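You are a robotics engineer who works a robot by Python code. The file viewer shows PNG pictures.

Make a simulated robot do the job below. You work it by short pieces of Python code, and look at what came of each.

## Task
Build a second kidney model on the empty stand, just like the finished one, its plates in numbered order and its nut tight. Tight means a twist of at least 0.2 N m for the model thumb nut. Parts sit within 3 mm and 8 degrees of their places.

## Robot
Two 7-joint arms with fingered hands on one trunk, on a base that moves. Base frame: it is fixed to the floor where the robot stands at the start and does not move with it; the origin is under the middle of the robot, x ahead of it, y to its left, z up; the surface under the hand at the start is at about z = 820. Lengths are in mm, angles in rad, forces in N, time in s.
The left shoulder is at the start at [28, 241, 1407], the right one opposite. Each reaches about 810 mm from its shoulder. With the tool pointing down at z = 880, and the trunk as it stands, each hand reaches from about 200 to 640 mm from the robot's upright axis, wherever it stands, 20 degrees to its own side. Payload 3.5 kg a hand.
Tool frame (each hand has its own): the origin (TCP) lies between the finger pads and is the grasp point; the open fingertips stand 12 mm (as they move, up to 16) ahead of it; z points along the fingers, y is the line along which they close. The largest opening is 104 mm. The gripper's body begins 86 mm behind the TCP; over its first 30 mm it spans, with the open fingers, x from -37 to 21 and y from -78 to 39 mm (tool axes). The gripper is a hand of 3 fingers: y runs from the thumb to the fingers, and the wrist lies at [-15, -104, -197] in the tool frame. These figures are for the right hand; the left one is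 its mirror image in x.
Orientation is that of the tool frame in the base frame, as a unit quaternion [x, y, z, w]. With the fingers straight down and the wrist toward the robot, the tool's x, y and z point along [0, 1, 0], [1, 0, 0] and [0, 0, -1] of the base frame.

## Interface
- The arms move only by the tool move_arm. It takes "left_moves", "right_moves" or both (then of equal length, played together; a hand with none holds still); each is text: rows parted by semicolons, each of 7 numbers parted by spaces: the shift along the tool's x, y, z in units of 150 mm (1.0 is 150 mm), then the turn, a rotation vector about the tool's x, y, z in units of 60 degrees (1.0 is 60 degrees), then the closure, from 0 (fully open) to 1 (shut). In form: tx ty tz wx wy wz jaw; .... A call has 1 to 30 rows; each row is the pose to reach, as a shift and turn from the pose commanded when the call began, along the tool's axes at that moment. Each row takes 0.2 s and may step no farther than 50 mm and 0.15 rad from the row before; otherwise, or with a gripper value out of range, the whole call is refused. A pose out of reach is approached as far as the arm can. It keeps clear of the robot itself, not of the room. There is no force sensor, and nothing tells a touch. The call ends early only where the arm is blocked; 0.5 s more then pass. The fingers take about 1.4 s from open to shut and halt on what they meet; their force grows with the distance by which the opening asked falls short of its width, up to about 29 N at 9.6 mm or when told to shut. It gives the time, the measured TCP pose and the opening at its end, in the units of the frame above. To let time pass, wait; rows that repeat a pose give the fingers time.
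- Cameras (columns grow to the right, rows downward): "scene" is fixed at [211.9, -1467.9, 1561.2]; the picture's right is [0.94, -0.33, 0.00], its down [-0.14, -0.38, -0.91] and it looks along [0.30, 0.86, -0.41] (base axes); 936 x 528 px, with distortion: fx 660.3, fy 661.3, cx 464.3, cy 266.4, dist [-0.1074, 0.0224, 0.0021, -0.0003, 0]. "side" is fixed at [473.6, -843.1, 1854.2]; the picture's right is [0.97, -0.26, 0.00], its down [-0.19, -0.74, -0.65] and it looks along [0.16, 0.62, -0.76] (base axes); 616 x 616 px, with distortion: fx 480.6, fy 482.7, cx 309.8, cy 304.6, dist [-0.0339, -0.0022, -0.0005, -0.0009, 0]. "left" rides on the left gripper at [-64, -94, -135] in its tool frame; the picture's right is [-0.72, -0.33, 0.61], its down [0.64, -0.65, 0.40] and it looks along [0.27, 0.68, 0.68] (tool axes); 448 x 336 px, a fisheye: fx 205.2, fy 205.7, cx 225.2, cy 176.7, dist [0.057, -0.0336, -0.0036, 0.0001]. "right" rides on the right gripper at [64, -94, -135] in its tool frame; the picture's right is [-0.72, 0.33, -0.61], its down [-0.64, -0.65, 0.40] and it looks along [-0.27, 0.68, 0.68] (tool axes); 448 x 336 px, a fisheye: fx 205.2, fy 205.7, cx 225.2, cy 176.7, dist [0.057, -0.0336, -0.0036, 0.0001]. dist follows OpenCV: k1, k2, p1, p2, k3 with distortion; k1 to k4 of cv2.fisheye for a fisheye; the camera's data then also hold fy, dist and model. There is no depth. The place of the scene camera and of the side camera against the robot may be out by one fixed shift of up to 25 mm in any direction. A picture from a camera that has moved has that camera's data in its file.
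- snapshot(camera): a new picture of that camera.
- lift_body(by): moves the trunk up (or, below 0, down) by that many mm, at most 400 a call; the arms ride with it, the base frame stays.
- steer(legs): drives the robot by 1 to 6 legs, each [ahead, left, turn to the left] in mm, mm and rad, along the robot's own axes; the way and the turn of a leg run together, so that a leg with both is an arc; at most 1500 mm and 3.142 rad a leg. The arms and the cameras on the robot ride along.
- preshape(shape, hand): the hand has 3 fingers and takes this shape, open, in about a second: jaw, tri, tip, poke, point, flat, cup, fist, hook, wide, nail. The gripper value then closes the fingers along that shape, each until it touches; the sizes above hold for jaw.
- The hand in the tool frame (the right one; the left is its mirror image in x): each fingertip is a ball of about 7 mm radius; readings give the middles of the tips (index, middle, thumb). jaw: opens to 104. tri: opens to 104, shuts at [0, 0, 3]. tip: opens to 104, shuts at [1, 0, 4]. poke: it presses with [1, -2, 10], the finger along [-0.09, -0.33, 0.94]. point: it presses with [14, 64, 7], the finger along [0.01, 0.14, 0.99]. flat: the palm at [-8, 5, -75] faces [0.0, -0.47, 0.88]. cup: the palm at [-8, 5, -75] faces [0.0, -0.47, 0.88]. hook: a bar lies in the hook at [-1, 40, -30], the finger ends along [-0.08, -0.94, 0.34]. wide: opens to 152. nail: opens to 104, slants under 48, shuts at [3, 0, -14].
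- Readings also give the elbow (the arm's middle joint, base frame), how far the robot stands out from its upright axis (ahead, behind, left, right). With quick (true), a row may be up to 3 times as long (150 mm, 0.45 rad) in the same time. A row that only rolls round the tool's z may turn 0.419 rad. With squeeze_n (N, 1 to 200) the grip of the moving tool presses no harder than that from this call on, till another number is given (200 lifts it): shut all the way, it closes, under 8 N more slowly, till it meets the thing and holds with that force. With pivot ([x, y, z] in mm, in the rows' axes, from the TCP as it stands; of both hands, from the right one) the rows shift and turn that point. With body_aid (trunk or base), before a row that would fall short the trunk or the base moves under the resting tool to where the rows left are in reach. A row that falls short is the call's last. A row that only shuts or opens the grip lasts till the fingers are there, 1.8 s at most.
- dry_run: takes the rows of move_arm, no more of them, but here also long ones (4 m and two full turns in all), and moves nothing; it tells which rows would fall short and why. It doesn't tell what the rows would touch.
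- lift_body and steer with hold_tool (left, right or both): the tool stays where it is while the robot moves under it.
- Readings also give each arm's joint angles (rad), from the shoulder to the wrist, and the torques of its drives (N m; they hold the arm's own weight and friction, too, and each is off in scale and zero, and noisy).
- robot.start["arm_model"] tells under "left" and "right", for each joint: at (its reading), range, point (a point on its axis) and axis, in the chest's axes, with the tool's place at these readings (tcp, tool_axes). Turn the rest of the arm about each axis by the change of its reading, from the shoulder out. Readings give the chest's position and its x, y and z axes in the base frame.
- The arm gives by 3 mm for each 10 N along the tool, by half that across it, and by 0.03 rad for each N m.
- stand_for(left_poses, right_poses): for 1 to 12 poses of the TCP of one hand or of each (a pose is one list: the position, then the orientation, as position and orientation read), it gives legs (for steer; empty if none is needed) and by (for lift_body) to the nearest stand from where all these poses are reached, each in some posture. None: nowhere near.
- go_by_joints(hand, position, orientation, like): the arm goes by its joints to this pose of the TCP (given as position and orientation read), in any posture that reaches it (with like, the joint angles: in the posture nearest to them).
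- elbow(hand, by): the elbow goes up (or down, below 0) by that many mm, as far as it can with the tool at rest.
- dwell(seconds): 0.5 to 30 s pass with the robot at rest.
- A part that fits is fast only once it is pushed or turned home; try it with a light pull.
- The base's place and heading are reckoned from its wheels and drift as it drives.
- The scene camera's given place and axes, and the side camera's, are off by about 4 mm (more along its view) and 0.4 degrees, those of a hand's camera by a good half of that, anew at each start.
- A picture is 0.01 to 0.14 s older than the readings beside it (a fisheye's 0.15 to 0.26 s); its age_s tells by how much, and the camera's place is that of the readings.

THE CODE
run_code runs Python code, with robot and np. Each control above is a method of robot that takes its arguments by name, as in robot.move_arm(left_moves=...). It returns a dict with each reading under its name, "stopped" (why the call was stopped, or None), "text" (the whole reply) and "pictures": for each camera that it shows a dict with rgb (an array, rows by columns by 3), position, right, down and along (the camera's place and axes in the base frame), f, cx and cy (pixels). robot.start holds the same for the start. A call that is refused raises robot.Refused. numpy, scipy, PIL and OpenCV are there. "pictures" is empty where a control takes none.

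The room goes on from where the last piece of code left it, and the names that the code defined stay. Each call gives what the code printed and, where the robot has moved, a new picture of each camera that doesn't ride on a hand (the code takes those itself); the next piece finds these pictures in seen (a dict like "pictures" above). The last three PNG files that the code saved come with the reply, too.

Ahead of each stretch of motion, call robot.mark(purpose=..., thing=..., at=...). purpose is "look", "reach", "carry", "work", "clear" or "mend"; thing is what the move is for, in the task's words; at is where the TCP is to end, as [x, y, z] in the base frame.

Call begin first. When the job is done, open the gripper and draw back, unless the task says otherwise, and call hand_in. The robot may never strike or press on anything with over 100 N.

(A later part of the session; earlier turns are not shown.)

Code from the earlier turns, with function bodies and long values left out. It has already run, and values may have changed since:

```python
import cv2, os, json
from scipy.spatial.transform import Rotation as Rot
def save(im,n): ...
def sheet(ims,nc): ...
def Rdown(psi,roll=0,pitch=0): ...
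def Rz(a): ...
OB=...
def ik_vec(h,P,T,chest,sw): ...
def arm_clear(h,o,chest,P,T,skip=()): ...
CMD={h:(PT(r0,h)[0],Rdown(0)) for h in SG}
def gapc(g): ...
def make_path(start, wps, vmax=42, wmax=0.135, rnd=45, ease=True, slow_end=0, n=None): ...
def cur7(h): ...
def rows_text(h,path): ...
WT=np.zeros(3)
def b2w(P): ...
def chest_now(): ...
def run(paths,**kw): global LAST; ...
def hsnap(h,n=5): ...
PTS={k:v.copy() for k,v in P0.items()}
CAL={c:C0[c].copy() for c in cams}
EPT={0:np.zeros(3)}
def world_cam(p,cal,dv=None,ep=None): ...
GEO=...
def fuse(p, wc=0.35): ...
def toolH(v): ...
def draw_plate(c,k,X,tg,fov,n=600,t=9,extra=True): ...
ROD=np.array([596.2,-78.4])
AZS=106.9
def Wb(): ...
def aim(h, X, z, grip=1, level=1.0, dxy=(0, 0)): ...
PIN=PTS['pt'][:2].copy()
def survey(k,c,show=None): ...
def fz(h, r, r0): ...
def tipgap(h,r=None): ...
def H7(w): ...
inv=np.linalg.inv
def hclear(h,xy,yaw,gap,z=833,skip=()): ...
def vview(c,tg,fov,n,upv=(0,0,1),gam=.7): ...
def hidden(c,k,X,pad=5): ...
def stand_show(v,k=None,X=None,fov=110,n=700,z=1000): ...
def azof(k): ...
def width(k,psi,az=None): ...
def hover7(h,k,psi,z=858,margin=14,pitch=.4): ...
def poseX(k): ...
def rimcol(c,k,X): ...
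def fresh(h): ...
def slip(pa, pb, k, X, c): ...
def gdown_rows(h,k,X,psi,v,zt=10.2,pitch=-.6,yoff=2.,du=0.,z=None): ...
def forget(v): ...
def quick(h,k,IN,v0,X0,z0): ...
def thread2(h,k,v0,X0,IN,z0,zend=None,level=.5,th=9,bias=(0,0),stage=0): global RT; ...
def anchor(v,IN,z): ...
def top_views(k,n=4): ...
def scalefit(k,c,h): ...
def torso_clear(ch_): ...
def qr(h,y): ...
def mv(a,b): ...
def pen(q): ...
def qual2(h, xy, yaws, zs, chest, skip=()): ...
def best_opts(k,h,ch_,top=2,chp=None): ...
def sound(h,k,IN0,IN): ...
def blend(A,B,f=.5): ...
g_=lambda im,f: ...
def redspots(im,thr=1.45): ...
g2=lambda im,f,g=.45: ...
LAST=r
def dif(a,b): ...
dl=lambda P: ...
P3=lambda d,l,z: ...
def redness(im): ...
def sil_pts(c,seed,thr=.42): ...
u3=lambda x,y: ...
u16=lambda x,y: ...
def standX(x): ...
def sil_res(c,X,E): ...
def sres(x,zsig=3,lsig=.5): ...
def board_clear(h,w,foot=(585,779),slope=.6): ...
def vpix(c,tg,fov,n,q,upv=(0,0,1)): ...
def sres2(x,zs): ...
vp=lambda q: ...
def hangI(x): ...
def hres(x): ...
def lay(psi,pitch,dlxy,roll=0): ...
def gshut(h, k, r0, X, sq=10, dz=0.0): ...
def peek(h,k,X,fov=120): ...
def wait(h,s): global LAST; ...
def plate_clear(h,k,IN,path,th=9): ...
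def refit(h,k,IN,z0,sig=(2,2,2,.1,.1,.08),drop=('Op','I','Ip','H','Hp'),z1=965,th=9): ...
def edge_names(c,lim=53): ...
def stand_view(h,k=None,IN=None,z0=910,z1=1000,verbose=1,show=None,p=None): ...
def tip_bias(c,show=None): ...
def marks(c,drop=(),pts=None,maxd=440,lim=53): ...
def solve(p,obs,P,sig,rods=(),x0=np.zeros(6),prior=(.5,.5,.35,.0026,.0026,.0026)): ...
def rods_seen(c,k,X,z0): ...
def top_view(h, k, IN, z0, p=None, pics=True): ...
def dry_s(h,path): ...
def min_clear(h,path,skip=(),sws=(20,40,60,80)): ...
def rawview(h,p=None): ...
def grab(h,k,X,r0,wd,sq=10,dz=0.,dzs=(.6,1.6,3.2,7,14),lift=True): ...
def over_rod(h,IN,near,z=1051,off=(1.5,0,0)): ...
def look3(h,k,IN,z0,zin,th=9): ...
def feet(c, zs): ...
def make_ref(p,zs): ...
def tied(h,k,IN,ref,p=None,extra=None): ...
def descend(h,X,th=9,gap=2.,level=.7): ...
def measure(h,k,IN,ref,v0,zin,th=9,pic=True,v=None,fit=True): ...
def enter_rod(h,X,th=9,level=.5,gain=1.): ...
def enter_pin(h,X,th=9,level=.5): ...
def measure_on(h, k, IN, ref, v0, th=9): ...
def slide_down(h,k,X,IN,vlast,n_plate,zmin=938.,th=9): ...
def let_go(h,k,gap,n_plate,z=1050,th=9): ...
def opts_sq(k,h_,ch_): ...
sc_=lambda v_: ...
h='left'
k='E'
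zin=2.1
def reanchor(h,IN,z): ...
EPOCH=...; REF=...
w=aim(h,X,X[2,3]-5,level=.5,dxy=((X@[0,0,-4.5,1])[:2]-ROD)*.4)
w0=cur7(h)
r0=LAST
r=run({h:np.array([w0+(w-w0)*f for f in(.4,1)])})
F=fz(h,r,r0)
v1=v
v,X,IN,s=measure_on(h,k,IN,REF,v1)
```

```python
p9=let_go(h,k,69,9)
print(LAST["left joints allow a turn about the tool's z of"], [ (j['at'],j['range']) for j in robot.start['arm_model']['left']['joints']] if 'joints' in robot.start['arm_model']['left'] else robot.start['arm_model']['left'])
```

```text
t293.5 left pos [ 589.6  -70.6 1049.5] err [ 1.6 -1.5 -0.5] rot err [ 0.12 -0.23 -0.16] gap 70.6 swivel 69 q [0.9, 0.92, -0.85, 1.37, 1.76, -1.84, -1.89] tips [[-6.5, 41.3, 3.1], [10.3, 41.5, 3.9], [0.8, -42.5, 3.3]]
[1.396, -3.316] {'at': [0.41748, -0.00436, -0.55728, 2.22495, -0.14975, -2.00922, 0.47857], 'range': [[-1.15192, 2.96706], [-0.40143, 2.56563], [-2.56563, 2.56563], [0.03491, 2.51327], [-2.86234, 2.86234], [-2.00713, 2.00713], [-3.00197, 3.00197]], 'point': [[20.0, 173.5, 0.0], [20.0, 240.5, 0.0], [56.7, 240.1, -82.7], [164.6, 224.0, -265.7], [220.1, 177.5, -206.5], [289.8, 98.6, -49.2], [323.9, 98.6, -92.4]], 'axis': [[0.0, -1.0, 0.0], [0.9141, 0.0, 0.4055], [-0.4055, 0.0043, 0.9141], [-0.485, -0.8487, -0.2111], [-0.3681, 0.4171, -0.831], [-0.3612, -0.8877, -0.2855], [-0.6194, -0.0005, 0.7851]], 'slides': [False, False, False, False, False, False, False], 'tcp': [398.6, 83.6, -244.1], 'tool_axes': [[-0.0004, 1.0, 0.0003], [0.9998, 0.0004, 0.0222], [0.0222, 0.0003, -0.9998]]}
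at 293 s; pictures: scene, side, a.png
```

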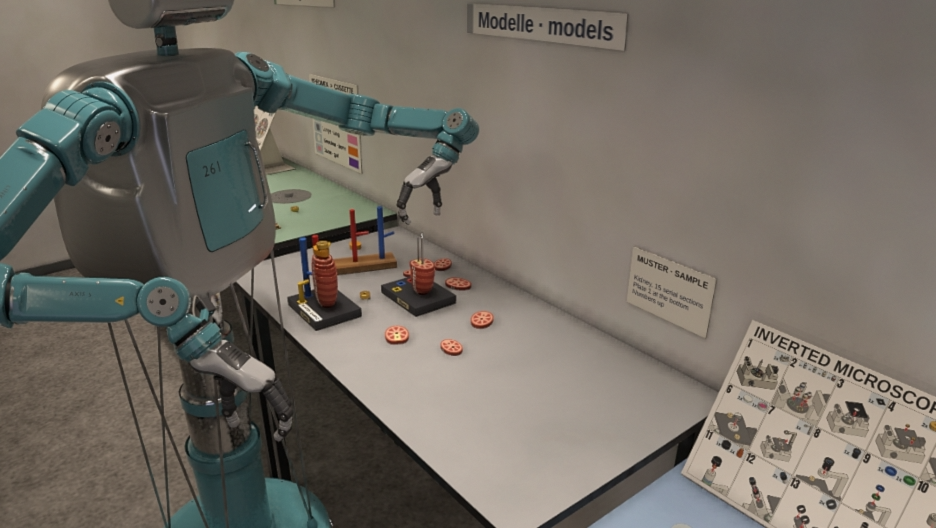

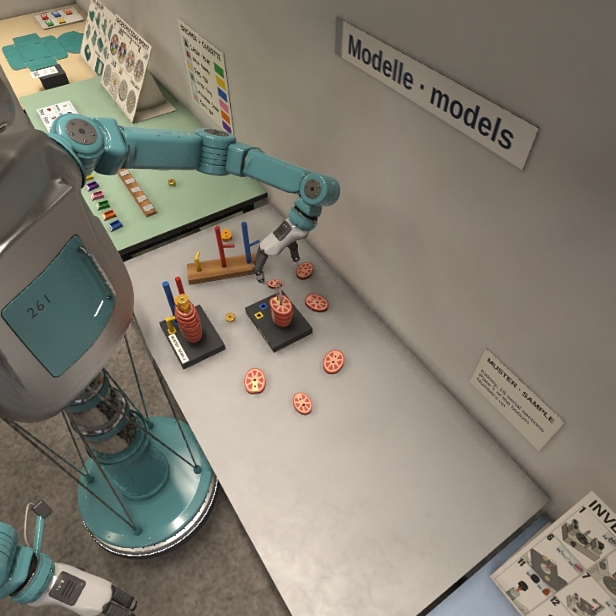

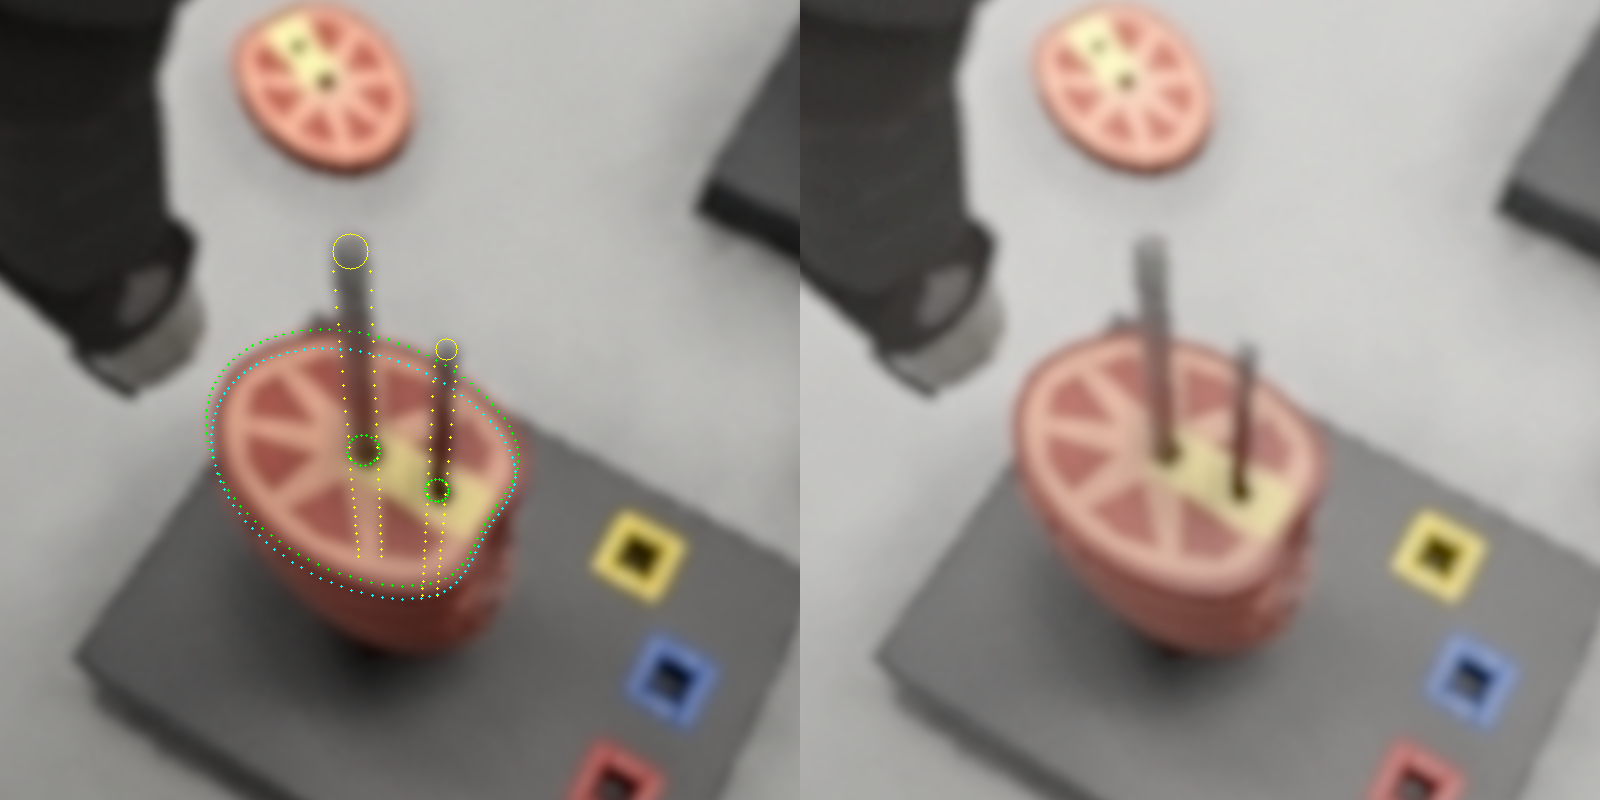

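```python
OB['stack']=((*ROD,850),(*ROD,890),37)
def chest_w():
    ch_=chest_now();return (b2w(ch_[0]),Rz(WT[2])@ch_[1])
k='I';print(PTS[k],azof(k),GEO[k])
for yaw in(azof(k)-90,azof(k)+90,azof(k)+180):
    for xy,zs,y2,sk in((PTS[k][:2],(832,900,1040),yaw,()),(ROD,(940,1000,1055),yaw-azof(k)+AZS,('rod','pin','stack'))):
        for z in zs:
            P=np.array([[*xy,z]]);T=np.array([Rdown(y2)]);o=ik_vec(h,P,T,chest_w(),np.radians([20,40,60,80]));cl,ct=arm_clear(h,o,chest_w(),P,T,sk)
            print(round(y2),z,'d',o['d'].round(0),'mar',o['mar'].round(2),'cl',cl.round(0),'tors',ct.round(0),'q',o['q'][0,2].round(2),hclear(h,xy,y2,66,z,sk))
    print()
```

```text
[ 493.377 -223.439  829.619] -99.43515173058957 (np.float64(75.19700173796781), np.float64(53.76375362926323), np.float64(1.5647813683506464), np.float64(4.904667928297367))
-189 832 d [568.] mar [[0.22 0.3  0.41 0.52]] cl [[72. 86. 90. 92.]] tors [[ 84. 103. 120. 134.]] q [ 0.83  0.2  -1.09  0.65  1.34 -1.6  -2.4 ] (np.float64(65.38295984545698), 'table')
-189 900 d [531.] mar [[-0.04  0.11  0.28  0.46]] cl [[ 59.  90. 107. 115.]] tors [[ 86. 122. 152. 175.]] q [ 0.84  0.36 -1.06  1.05  1.4  -1.73 -2.16] (np.float64(76.10186210010417), 'rod')
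-189 1040 d [476.] mar [[-0.38 -0.16  0.08  0.31]] cl [[ 84. 132. 176. 205.]] tors [[109. 155. 192. 216.]] q [ 0.98  0.5  -0.99  1.43  1.63 -1.93 -1.83] (np.float64(145.09911416833242), 'snut')
18 940 d [366.] mar [[0.43 0.37 0.38 0.44]] cl [[ 46.  87. 109. 138.]] tors [[ 92. 147. 173. 176.]] q [ 0.23  0.8  -0.65  1.99  0.1  -1.63  1.61] (np.float64(84.0), 'stand')
18 1000 d [332.] mar [[0.23 0.19 0.22 0.31]] cl [[ 47. 100. 119. 179.]] tors [[ 99. 155. 174. 174.]] q [ 0.3   0.86 -0.6   2.13  0.21 -1.79  1.57] (np.float64(144.0), 'stand')
18 1055 d [308.] mar [[0.04 0.01 0.08 0.21]] cl [[ 41.  97. 133. 204.]] tors [[106. 162. 172. 172.]] q [ 0.4   0.9  -0.56  2.23  0.33 -1.93  1.56] (np.float64(175.1327072985365), 'wall')

-9 832 d [432.] mar [[0.65 0.69 0.65 0.65]] cl [[-9. -1. 20. 41.]] tors [[ 40.  73.  96. 101.]] q [ 0.48  0.53 -1.3   1.67 -0.07 -1.36  1.71] (np.float64(53.251779532806154), 'snut')
-9 900 d [382.] mar [[0.55 0.48 0.46 0.49]] cl [[26. 42. 65. 86.]] tors [[45. 77. 97. 98.]] q [ 0.54  0.6  -1.26  1.91  0.02 -1.55  1.64] (np.float64(81.35096719619466), 'stand')
-9 1040 d [301.] mar [[0.07 0.04 0.08 0.2 ]] cl [[ 20.  74. 149. 198.]] tors [[57. 90. 93. 93.]] q [ 0.74  0.64 -1.13  2.26  0.27 -1.93  1.57] (np.float64(144.0954150062837), 'rod')
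198 940 d [525.] mar [[-0.12  0.04  0.22  0.41]] cl [[101. 127. 121. 117.]] tors [[152. 186. 216. 238.]] q [ 0.69  0.72 -0.66  1.1   1.47 -1.79 -2.1 ] (np.float64(79.26098905231288), 'wall')
198 1000 d [501.] mar [[-0.27 -0.08  0.13  0.35]] cl [[112. 124. 119. 114.]] tors [[162. 199. 232. 255.]] q [ 0.73  0.8  -0.64  1.27  1.56 -1.87 -1.96] (np.float64(79.26098905231288), 'wall')
198 1055 d [486.] mar [[-0.38 -0.16  0.06  0.29]] cl [[128. 122. 117. 113.]] tors [[174. 212. 245. 266.]] q [ 0.8   0.86 -0.63  1.37  1.65 -1.94 -1.85] (np.float64(79.26098905231288), 'wall')

81 832 d [539.] mar [[ 0.07  0.09  0.11 -0.01]] cl [[ 31.  48.  78. 112.]] tors [[ 27.  62.  92. 114.]] q [ 0.77  0.13 -1.32  0.98  0.64 -1.85  2.89] (np.float64(45.960625843843154), 'stand')
81 900 d [499.] mar [[-0.19 -0.16 -0.05 -0.12]] cl [[ 27.  56. 102. 150.]] tors [[ 36.  83. 121. 147.]] q [ 0.82  0.23 -1.28  1.28  0.72 -2.06  2.97] (np.float64(72.8041991280906), 'stand')
81 1040 d [440.] mar [[-0.61 -0.57 -0.39 -0.15]] cl [[ 50.  96. 159. 205.]] tors [[ 58. 114. 159. 183.]] q [ 0.99  0.31 -1.18  1.63  0.98 -2.4   3.13] (np.float64(131.02104286197692), 'rod')
288 940 d [410.] mar [[0.55 0.73 0.73 0.73]] cl [[ 64. 105. 118. 147.]] tors [[116. 179. 234. 236.]] q [-0.04  0.84 -0.1   1.78  1.14 -0.99 -0.55] (np.float64(84.0), 'stand')
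288 1000 d [380.] mar [[0.39 0.59 0.59 0.59]] cl [[ 68. 112. 144. 186.]] tors [[130. 195. 235. 235.]] q [-0.03  0.91 -0.02  1.92  1.17 -1.11 -0.43] (np.float64(144.0), 'stand')
288 1055 d [359.] mar [[0.26 0.5  0.5  0.5 ]] cl [[ 77. 111. 160. 193.]] tors [[146. 211. 233. 233.]] q [ 0.01  0.98  0.05  2.01  1.24 -1.21 -0.33] (np.float64(167.67564925637055), 'wall')
at 293 s; pictures: none, as the robot has not moved
```

```python
psi=azof(k)-90;HL=hover7(h,k,psi,z=854,margin=13,pitch=-.6);w0=cur7(h)
path=make_path(w0,[[505,-205,1015,-180,0,-.6,HL[6]],[*HL[:2],900,*HL[3:]],HL],slow_end=3);print(len(path),d:=dry_s(h,path));m=min_clear(h,path)
if m>20 and d.startswith('every'):
    robot.mark(purpose='reach',thing='plate 10',at=[float(x) for x in (*HL[:2],831.5)])
    r=run({h:path});v=rawview(h);print(toolH(v)[:3,3]-b2w(CMD[h][0]))
    save(sheet([draw_plate(v['c'],k,poseX(k),PTS[k],130,700,extra=False),vview(v['c'],PTS[k],130,700)],2),'a.png');save(cv2.resize(v['p']['rgb'],None,fx=2,fy=2,interpolation=cv2.INTER_CUBIC),'b.png')
```

```text
10 every row is in reach
hand 35 rod at row 1; arm 61 at row 7; torso 148
t296.0 left pos [ 487.7 -215.   853.6] err [ 0.9  0.3 -0.4] rot err [ 0.19 -0.05 -0.21] gap 68.2 swivel 62 q [0.84, 0.27, -1.13, 0.8, 1.4, -1.63, -2.31] tips [[-5.9, 40.6, 4.3], [11.4, 41.6, 4.0], [0.1, -42.1, 3.2]]
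[0.769 0.27  0.069]
at 296 s; pictures: scene, side, a.png, b.png
```

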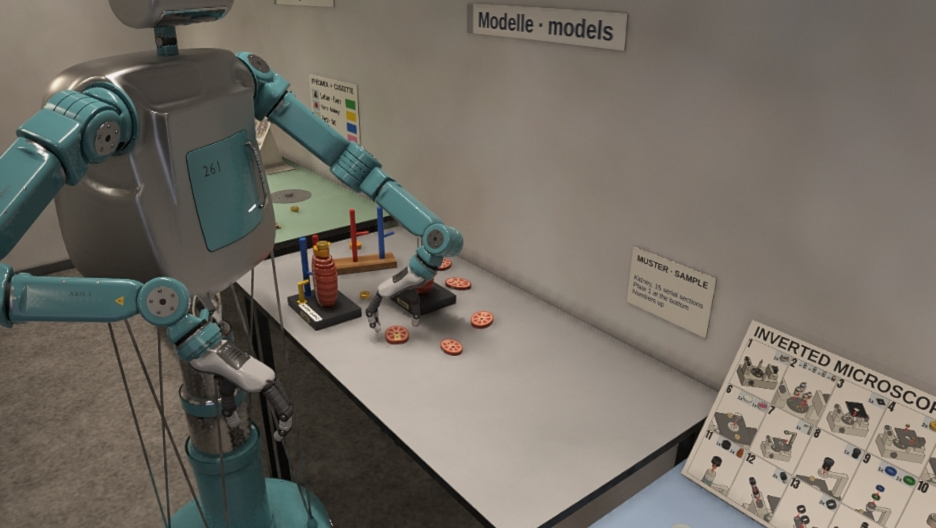

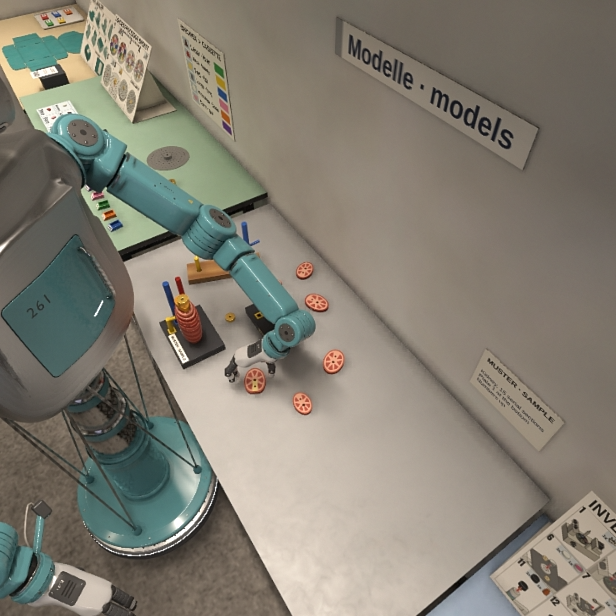

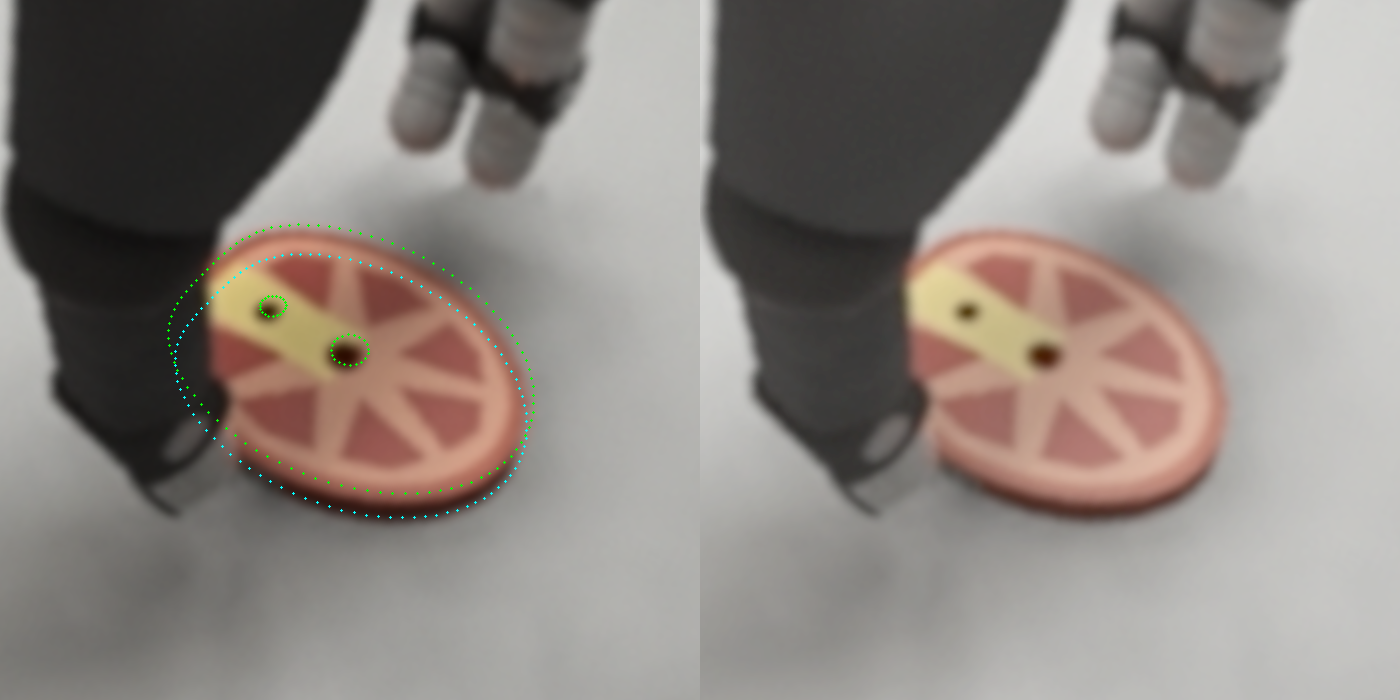

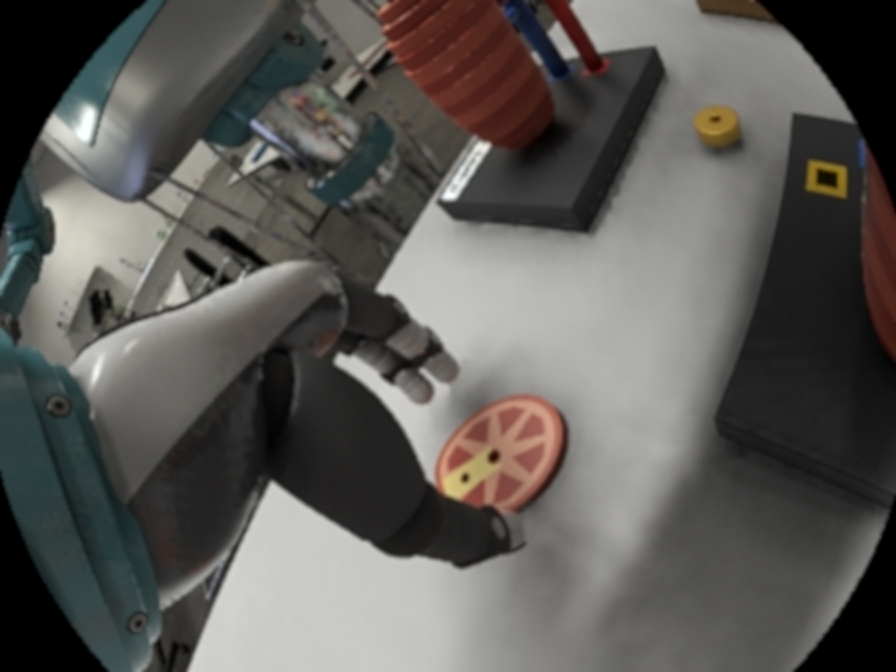

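```python
g0=GEO[k];sh=[];X=survey(k,v['c'],sh);save(sheet(sh,2),'b.png');print(rimcol(v['c'],k,X))
psi=np.degrees(np.arctan2(X[1,0],X[0,0]))-90;print(psi,width(k,psi))
rows=gdown_rows(h,k,X,psi,v,zt=10.2,du=GEO[k][3]*.45-.4);rows[:,6]=gapc(width(k,psi)+11);print(rows.round(2));m=min_clear(h,rows);print(d:=dry_s(h,rows))
if abs(GEO[k][1]-g0[1])<1.5 and m>15 and d.startswith('every'):
    r0=LAST;r=run({h:rows});print('force',fz(h,r,r0));p=peek(h,k,X)
```

```text
I spacing 17.92 az -99.3 [ 495.03 -223.75  829.65] size [75.  52.3  2.2  5.9] err 0.30 n 53
(array([61., 30., 23.], dtype=float32), np.float32(0.49), np.float32(0.39), 4.4)
-189.2792308916364 52.32147473083898
[[ 485.86 -215.69  847.5  -190.81    0.     -0.6     0.39]
 [ 485.86 -215.69  840.8  -190.81    0.     -0.6     0.39]
 [ 485.86 -215.69  834.3  -190.81    0.     -0.6     0.39]
 [ 485.86 -215.69  831.8  -190.81    0.     -0.6     0.39]
 [ 485.86 -215.69  830.8  -190.81    0.     -0.6     0.39]]
hand 64 table at row 4; arm 68 at row 0; torso 128
every row is in reach
t297.3 left pos [ 486.2 -216.1  832.6] err [ 0.3 -0.4  1.8] rot err [ 0.08 -0.28 -0.23] gap 63.7 swivel 62 q [0.85, 0.18, -1.14, 0.61, 1.38, -1.6, -2.43] tips [[-5.8, 39.3, 3.6], [11.0, 39.3, 3.9], [-0.3, -39.4, 3.5]]
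force [-0.4  0.5  1.7]
at 297 s; pictures: scene, side, b.png, a.png
```

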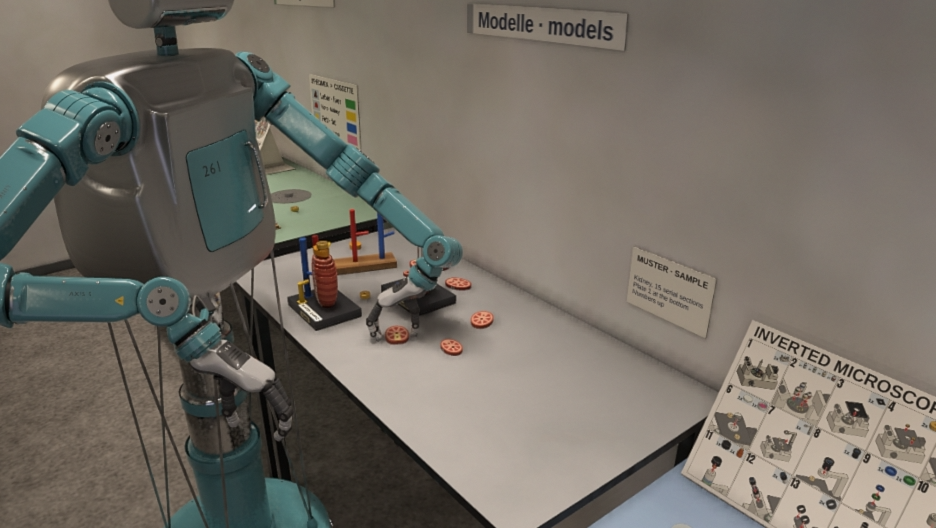

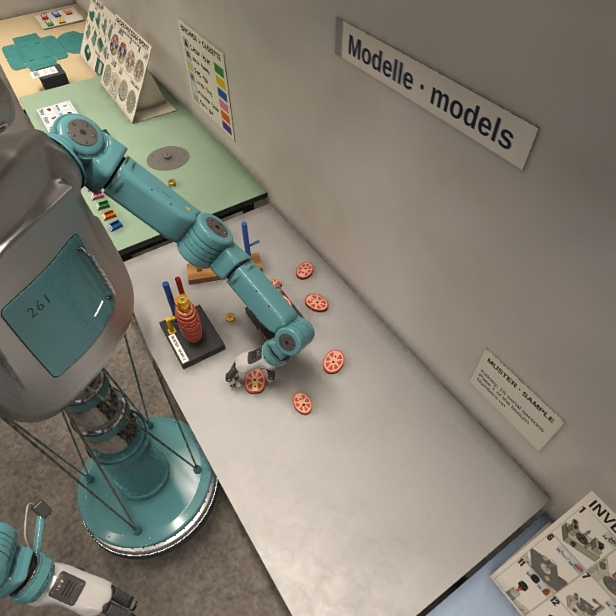

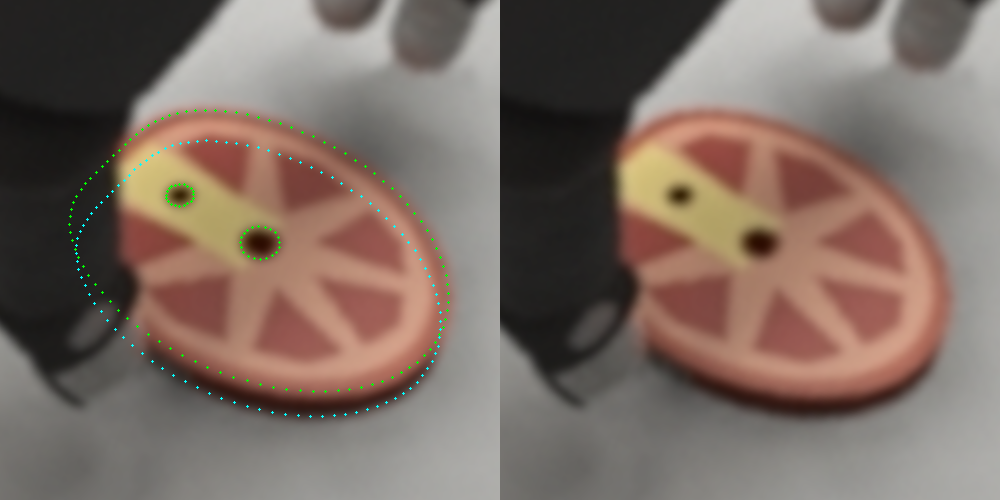

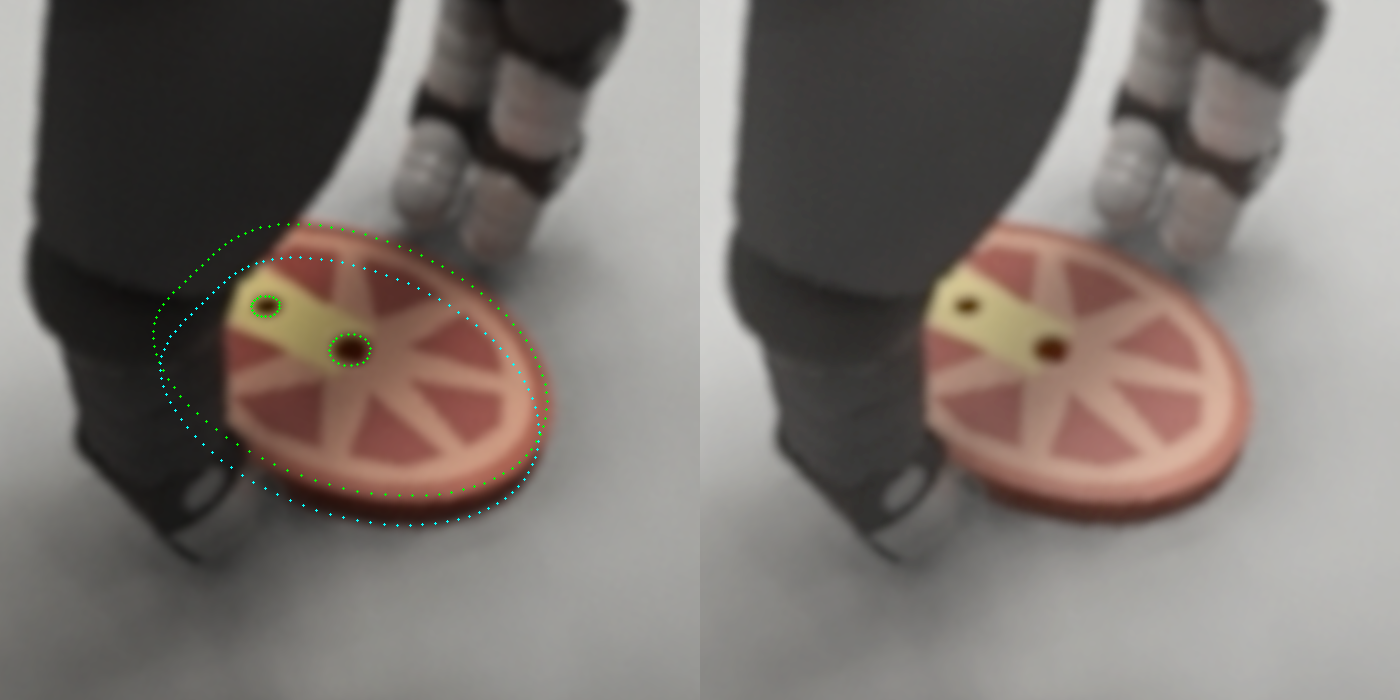

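```python
IN,ok=grab(h,k,X,r0,53.0)
```

```text
t298.0 left pos [ 486.5 -216.2  832.7] err [ 0.6 -0.5  1.9] rot err [-0.01 -0.35 -0.23] gap 52.1 swivel 62 q [0.85, 0.18, -1.14, 0.61, 1.38, -1.6, -2.43] tips [[-6.0, 31.2, 3.9], [11.0, 30.8, 3.9], [-0.5, -35.6, 2.8]]
t 298.8 opening 47.0 tip gap 50.7 [[-6.3, 30.4, 4.3], [10.8, 29.4, 3.4], [-0.3, -34.8, 2.8]]
force [ 0.8 -0.4  1.4] sink 2.3
shift [-1.29 -0.5   0.45] +- [0.1  0.15 0.21] turn [0.   0.   0.16] +- [0.   0.   0.12] rms [(2329, 0.26)]
in hand [-2.28 -1.62  1.53] yaw 92.2 tilt [0.  0.6] | tips from rim [6.2, 6.2, 6.9] above top [-2.4 -1.5 -1.6] holes px [[234.05, 220.62], [218.91, 233.12]]
t300.1 left pos [ 486.4 -213.8  844.8] err [0.5 1.9 0. ] rot err [-0.01 -0.35 -0.23] gap 46.8 swivel 62 q [0.84, 0.23, -1.13, 0.74, 1.38, -1.62, -2.37] tips [[-6.3, 30.4, 4.3], [10.8, 29.4, 3.4], [-0.3, -34.8, 2.8]]
tip gap 50.7
shift [-0.07  0.07 -0.05] +- [0.17 0.27 0.39] turn [-0.37 -0.26  0.16] +- [0.32 0.33 0.21] rms [(2344, 0.26)]
in hand [-2.36 -1.69  1.59] yaw 92.3 tilt [-0.3  0.2] | tips from rim [6.2, 6.2, 6.9] above top [-2.6 -1.7 -1.4] holes px [[234.18, 220.64], [218.99, 233.17]]
slip (array([0.1 , 0.07]), np.float64(0.99)) tips moved [0. 0. 0.] OK
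at 300 s; pictures: scene, side, a.png
```

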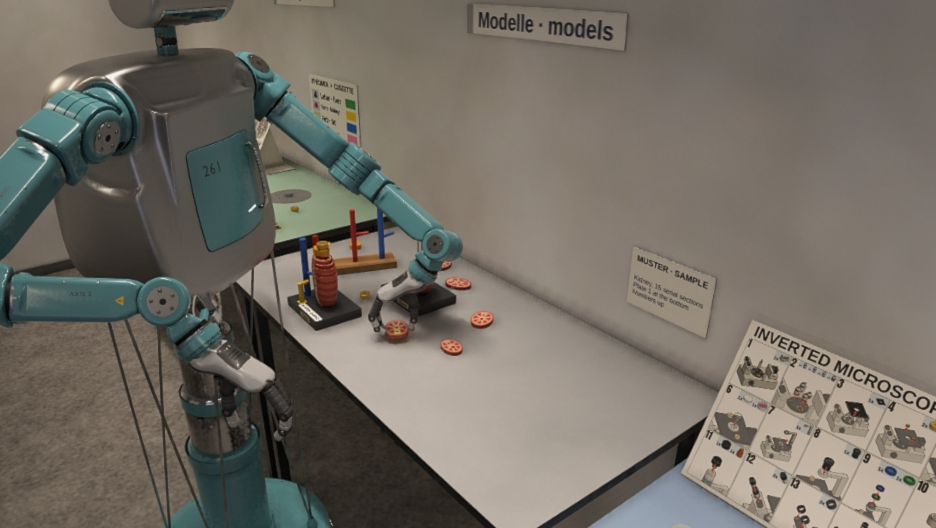

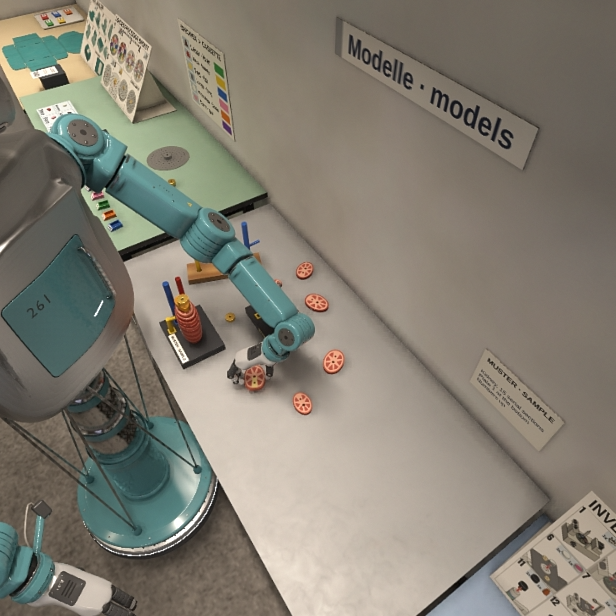

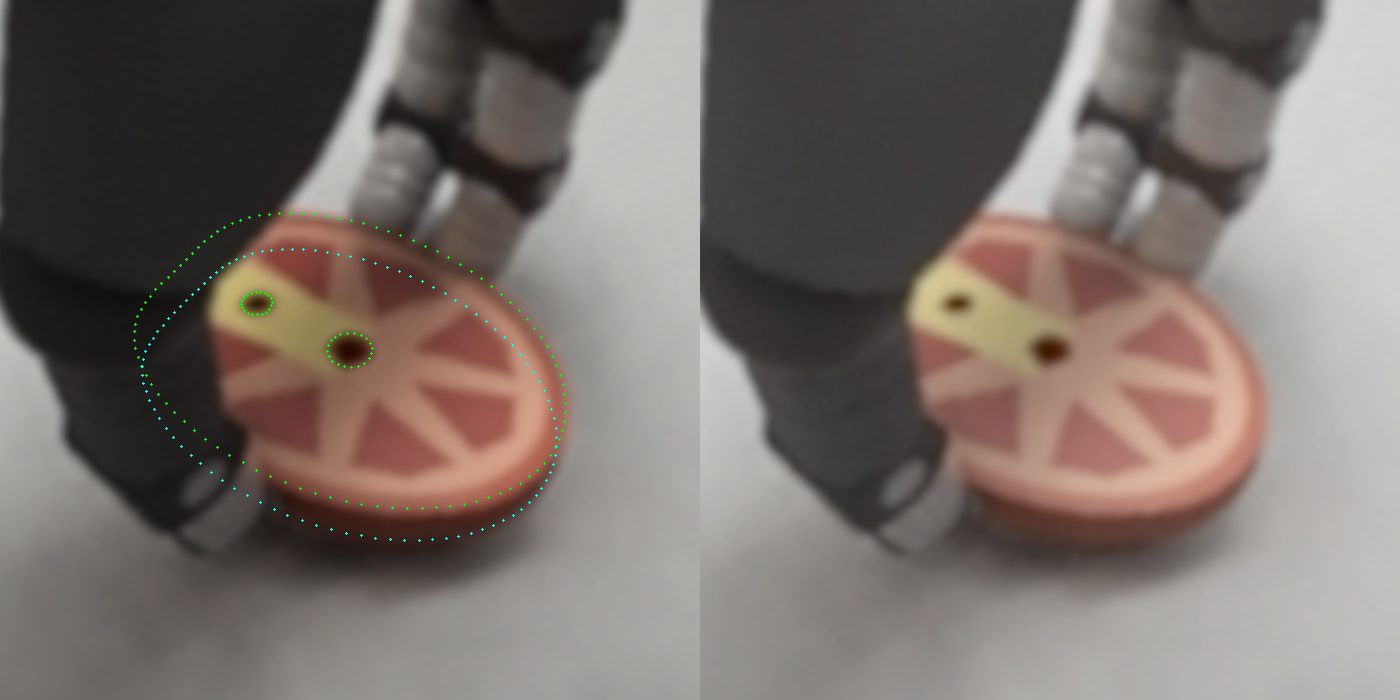

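```python
zin=1.6;vprev=rawview(h);IN=reanchor(h,IN,zin)
def cam_at(h,w):
    p=dict(vprev['p']);T0_=p['tool'];D=H7(w)@inv(T0_);c=dict(vprev['c']);Dw=Wb()@D@inv(Wb())
    c['position']=(Dw@np.r_[c['position'],1])[:3]
    for a in('right','down','along'): c[a]=Dw[:3,:3]@c[a]
    return c
for off in(0,8,12,16,20):
    tg=over_rod(h,IN,17,z=1052,off=(-.625*off,-.78*off,0));c=cam_at(h,tg);Xn=Wb()@H7(tg)@IN
    print(off,tg.round(1),[n for n in hidden(c,k,Xn,2.5) if n in('rt','pt')],[n for n in hidden(c,k,Xn,4.5) if n in('rt','pt')])
```

```text
0 [ 590.6  -67.1 1053.6   16.1   -0.3   -0.2    1. ] ['rt', 'pt'] ['rt', 'pt']
8 [ 595.6  -60.9 1053.6   16.1   -0.3   -0.2    1. ] ['rt'] ['rt', 'pt']
12 [ 598.1  -57.8 1053.6   16.1   -0.3   -0.2    1. ] [] []
16 [ 600.6  -54.6 1053.6   16.1   -0.3   -0.2    1. ] [] []
20 [ 603.1  -51.5 1053.6   16.1   -0.3   -0.2    1. ] [] []
at 300 s; pictures: none, as the robot has not moved
```

```python
off=13;tg=over_rod(h,IN,17,z=1050,off=(-.625*off,-.78*off,0));w0=cur7(h)
for wps in ([[490,-215,930,-185,0,-.6,1],[570,-200,1020,-120,0,0,1],[622,-100,1052,-30,0,0,1],tg],[[490,-215,930,-185,0,-.6,1],[590,-180,1040,-100,0,0,1],tg]):
    path=make_path(w0,wps,vmax=36,wmax=.135,slow_end=3);print(len(path),dry_s(h,path));min_clear(h,path);print(plate_clear(h,k,IN,path))
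    o=ik_vec(h,b2w(path[:,:3]),np.array([Rz(WT[2])@Rdown(*w[3:6]) for w in path]),chest_w(),np.radians([40,60,80]));print(o['mar'].round(2).T)
print(robot.dry_run(left_moves=rows_text(h,path[2::2].tolist()+[path[-1]]) if False else rows_text(h,np.vstack([path[2::2],path[-1:]])))['text'][:400])
```

```text
31 left hand would fall short: row 26, 27, 28, 29, 30 (row 26: joint 6, 7 at its end (1 is at the shoulder); short by 3.0 mm and 2.199 rad; another posture of the arm reaches the last pose; with body_aid the robot
hand 34 rod at row 27; arm 45 at row 30; torso 150
['27tab', '53tab', '87sta', '101sta', '101sta', '101sta', '102sta', '104sta', '105rod', '102rod', '98rod', '93rod', '86rod', '77rod', '69rod', '62rod', '54rod', '48rod', '43rod', '39rod', '36rod', '35rod', '35rod', '34rod', '33rod', '33rod', '33rod', '33rod', '33rod', '33rod', '33rod']
[[0.21 0.14 0.09 0.1  0.13 0.17 0.21 0.25 0.29 0.34 0.38 0.43 0.47 0.51 0.55 0.58 0.6  0.59 0.55 0.51 0.47 0.44 0.41 0.38 0.35 0.32 0.29 0.21 0.14 0.1  0.09]
 [0.34 0.3  0.27 0.29 0.33 0.38 0.43 0.48 0.53 0.58 0.63 0.68 0.73 0.77 0.76 0.7  0.65 0.59 0.55 0.51 0.47 0.44 0.41 0.38 0.35 0.32 0.3  0.29 0.21 0.16 0.15]
 [0.48 0.47 0.46 0.5  0.54 0.59 0.64 0.7  0.76 0.82 0.87 0.93 0.88 0.82 0.76 0.7  0.65 0.59 0.55 0.51 0.47 0.44 0.41 0.38 0.35 0.32 0.3  0.29 0.29 0.29 0.29]]
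31 left hand would fall short: row 26, 27, 28, 29, 30 (row 26: joint 7 at its end (1 is at the shoulder); short by 3.0 mm and 2.112 rad; another posture of the arm reaches the last pose; with body_aid the robot lo
hand 32 rod at row 26; arm 45 at row 30; torso 150
['27tab', '53tab', '87sta', '100sta', '99sta', '97sta', '97sta', '98sta', '99rod', '94rod', '89rod', '85rod', '82rod', '79rod', '74rod', '67rod', '60rod', '53rod', '46rod', '40rod', '34rod', '30rod', '28rod', '29rod', '29rod', '30rod', '31rod', '31rod', '32rod', '33rod', '33rod']
[[0.21 0.14 0.09 0.09 0.13 0.16 0.21 0.25 0.29 0.34 0.38 0.42 0.46 0.5  0.53 0.56 0.59 0.56 0.51 0.45 0.41 0.37 0.33 0.31 0.29 0.27 0.27 0.2  0.14 0.1  0.09]
 [0.34 0.3  0.27 0.29 0.33 0.38 0.43 0.48 0.53 0.58 0.63 0.67 0.72 0.76 0.76 0.69 0.63 0.56 0.51 0.45 0.41 0.37 0.33 0.31 0.29 0.27 0.27 0.27 0.21 0.16 0.15]
 [0.48 0.47 0.46 0.5  0.54 0.59 0.65 0.7  0.76 0.82 0.87 0.93 0.89 0.83 0.76 0.69 0.63 0.56 0.51 0.45 0.41 0.37 0.33 0.31 0.29 0.27 0.27 0.27 0.28 0.29 0.29]]
left hand would fall short: row 13, 14, 15, 16 (row 13: joint 7 at its end (1 is at the shoulder); short by 5.0 mm and 1.972 rad; another posture of the arm reaches the last pose; with body_aid the robot looks for a place from which the rows are in reach)
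left fingertips at the last pose, as now bent (base frame): [[629.0, -55.0, 1048.0], [623.0, -39.0, 1048.0], [566.0, -67.0, 1049.0]]
at 300 s; pictures: scene, side
```

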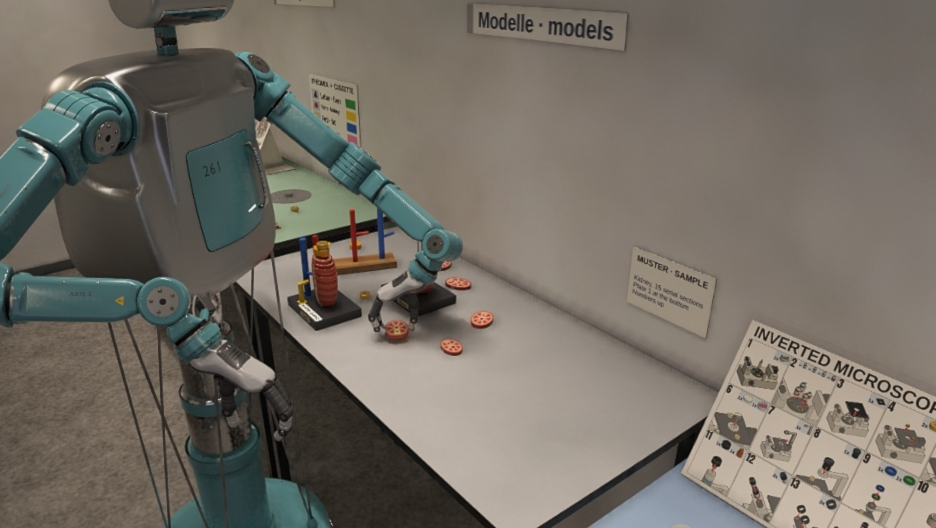

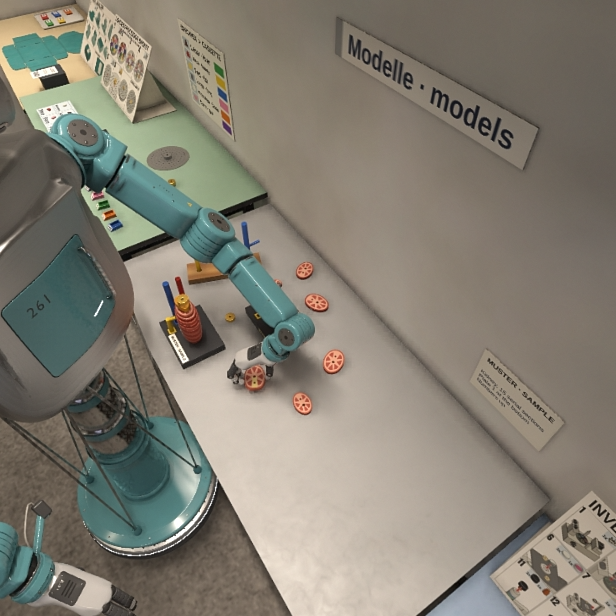

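```python
def rows_text(h,path):
    P0_,T0_=CMD[h];out=[];prev=np.zeros(3)
    for w in path:
        t=T0_.T@(w[:3]-P0_)/150;r=Rot.from_matrix(T0_.T@Rdown(*w[3:6])).as_rotvec();a=np.linalg.norm(r)
        if a>2:
            r2=r*(a-2*np.pi)/a
            if np.linalg.norm(r2-prev)<np.linalg.norm(r-prev): r=r2
        prev=r;out.append(' '.join('%.5f'%v for v in [*t,*(r/np.radians(60)),np.clip(w[6],0,1)]))
    return '; '.join(out)
path=make_path(w0,[[490,-215,930,-183,0,-.6,1],[570,-200,1020,-120,0,0,1],[622,-100,1052,-30,0,0,1],tg],vmax=36,wmax=.142,slow_end=3);print(len(path),dry_s(h,path));min_clear(h,path)
print(max(np.linalg.norm(Rot.from_matrix(Rdown(*a[3:6]).T@Rdown(*b[3:6])).as_rotvec()) for a,b in zip(path[:-1],path[1:])))
print(rows_text(h,path).split(';')[-8:])
```

```text
29 every row is in reach
hand 34 rod at row 26; arm 45 at row 28; torso 151
0.1412380347922705
[' -0.93417 -0.71215 -1.38467 0.00157 0.01457 -2.71238 1.00000', ' -0.98278 -0.68750 -1.38802 -0.00042 0.01610 -2.84724 1.00000', ' -1.02718 -0.65139 -1.38718 -0.00273 0.01807 -2.98209 1.00000', ' -1.07156 -0.61524 -1.38633 -0.00508 0.02033 -3.11693 1.00000', ' -1.11594 -0.57909 -1.38548 -0.00747 0.02292 -3.25178 1.00000', ' -1.15367 -0.54836 -1.38475 -0.00950 0.02540 -3.36639 1.00000', ' -1.17519 -0.53083 -1.38434 -0.01067 0.02695 -3.43179 1.00000', ' -1.18052 -0.52649 -1.38424 -0.01096 0.02734 -3.44797 1.00000']
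at 300 s; pictures: scene, side
```

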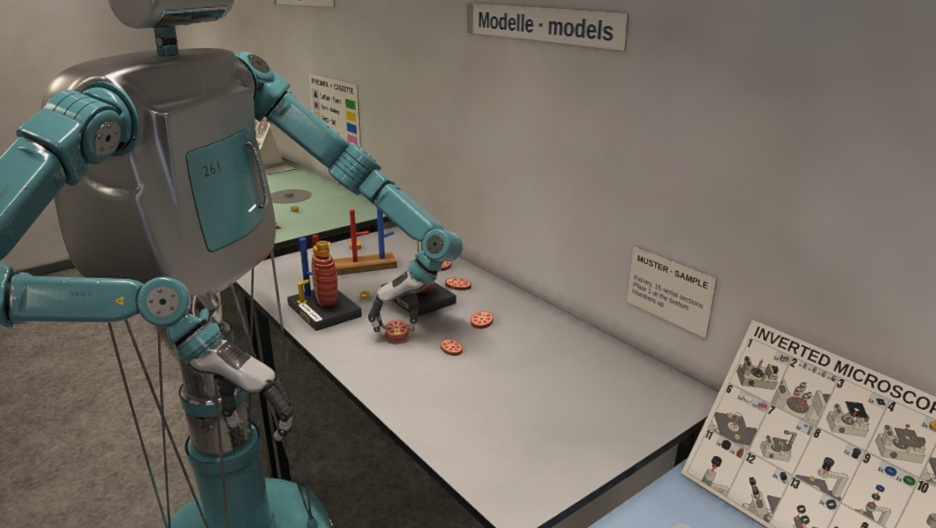

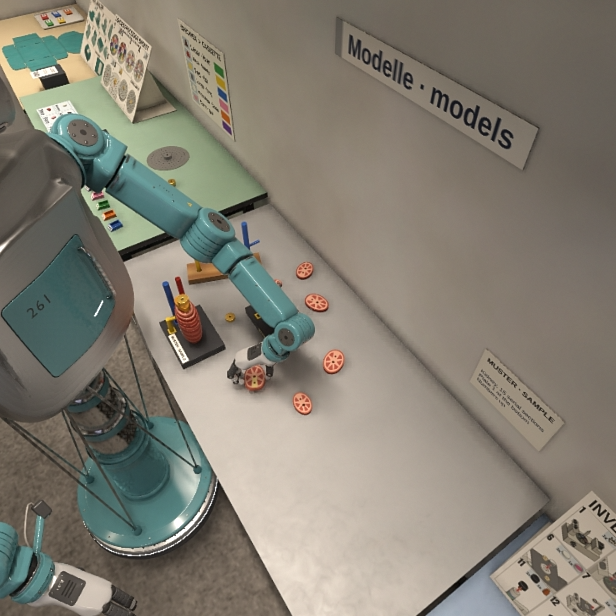

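```python
r=run({h:path});print(tipgap(h));p=fuse(hsnap(h));c=world_cam(p,CAL[h],None,EPT[EPOCH]);X=Wb()@p['tool']@IN
print(slip(vprev['p'],p,k,toolH(vprev)@IN,vprev['c']))
save(sheet([stand_show(dict(c=c),k,X,170,900,960),vview(c,np.r_[(ROD+PIN)/2,960],170,900)],2),'a.png');save(cv2.resize(p['rgb'],None,fx=2,fy=2,interpolation=cv2.INTER_CUBIC),'b.png')
```

```text
t306.2 left pos [ 598.9  -57.3 1052.3] err [ 0.1 -0.3  0.7] rot err [-0.19 -0.4   0.02] gap 45.7 swivel 62 q [0.33, 0.94, -0.5, 2.24, 0.33, -1.84, 1.52] tips [[-6.5, 28.6, 4.3], [11.0, 27.5, 4.1], [-0.3, -34.8, 2.8]]
48.8
(array([0.6 , 1.02]), np.float64(0.93))
at 306 s; pictures: scene, side, a.png, b.png
```

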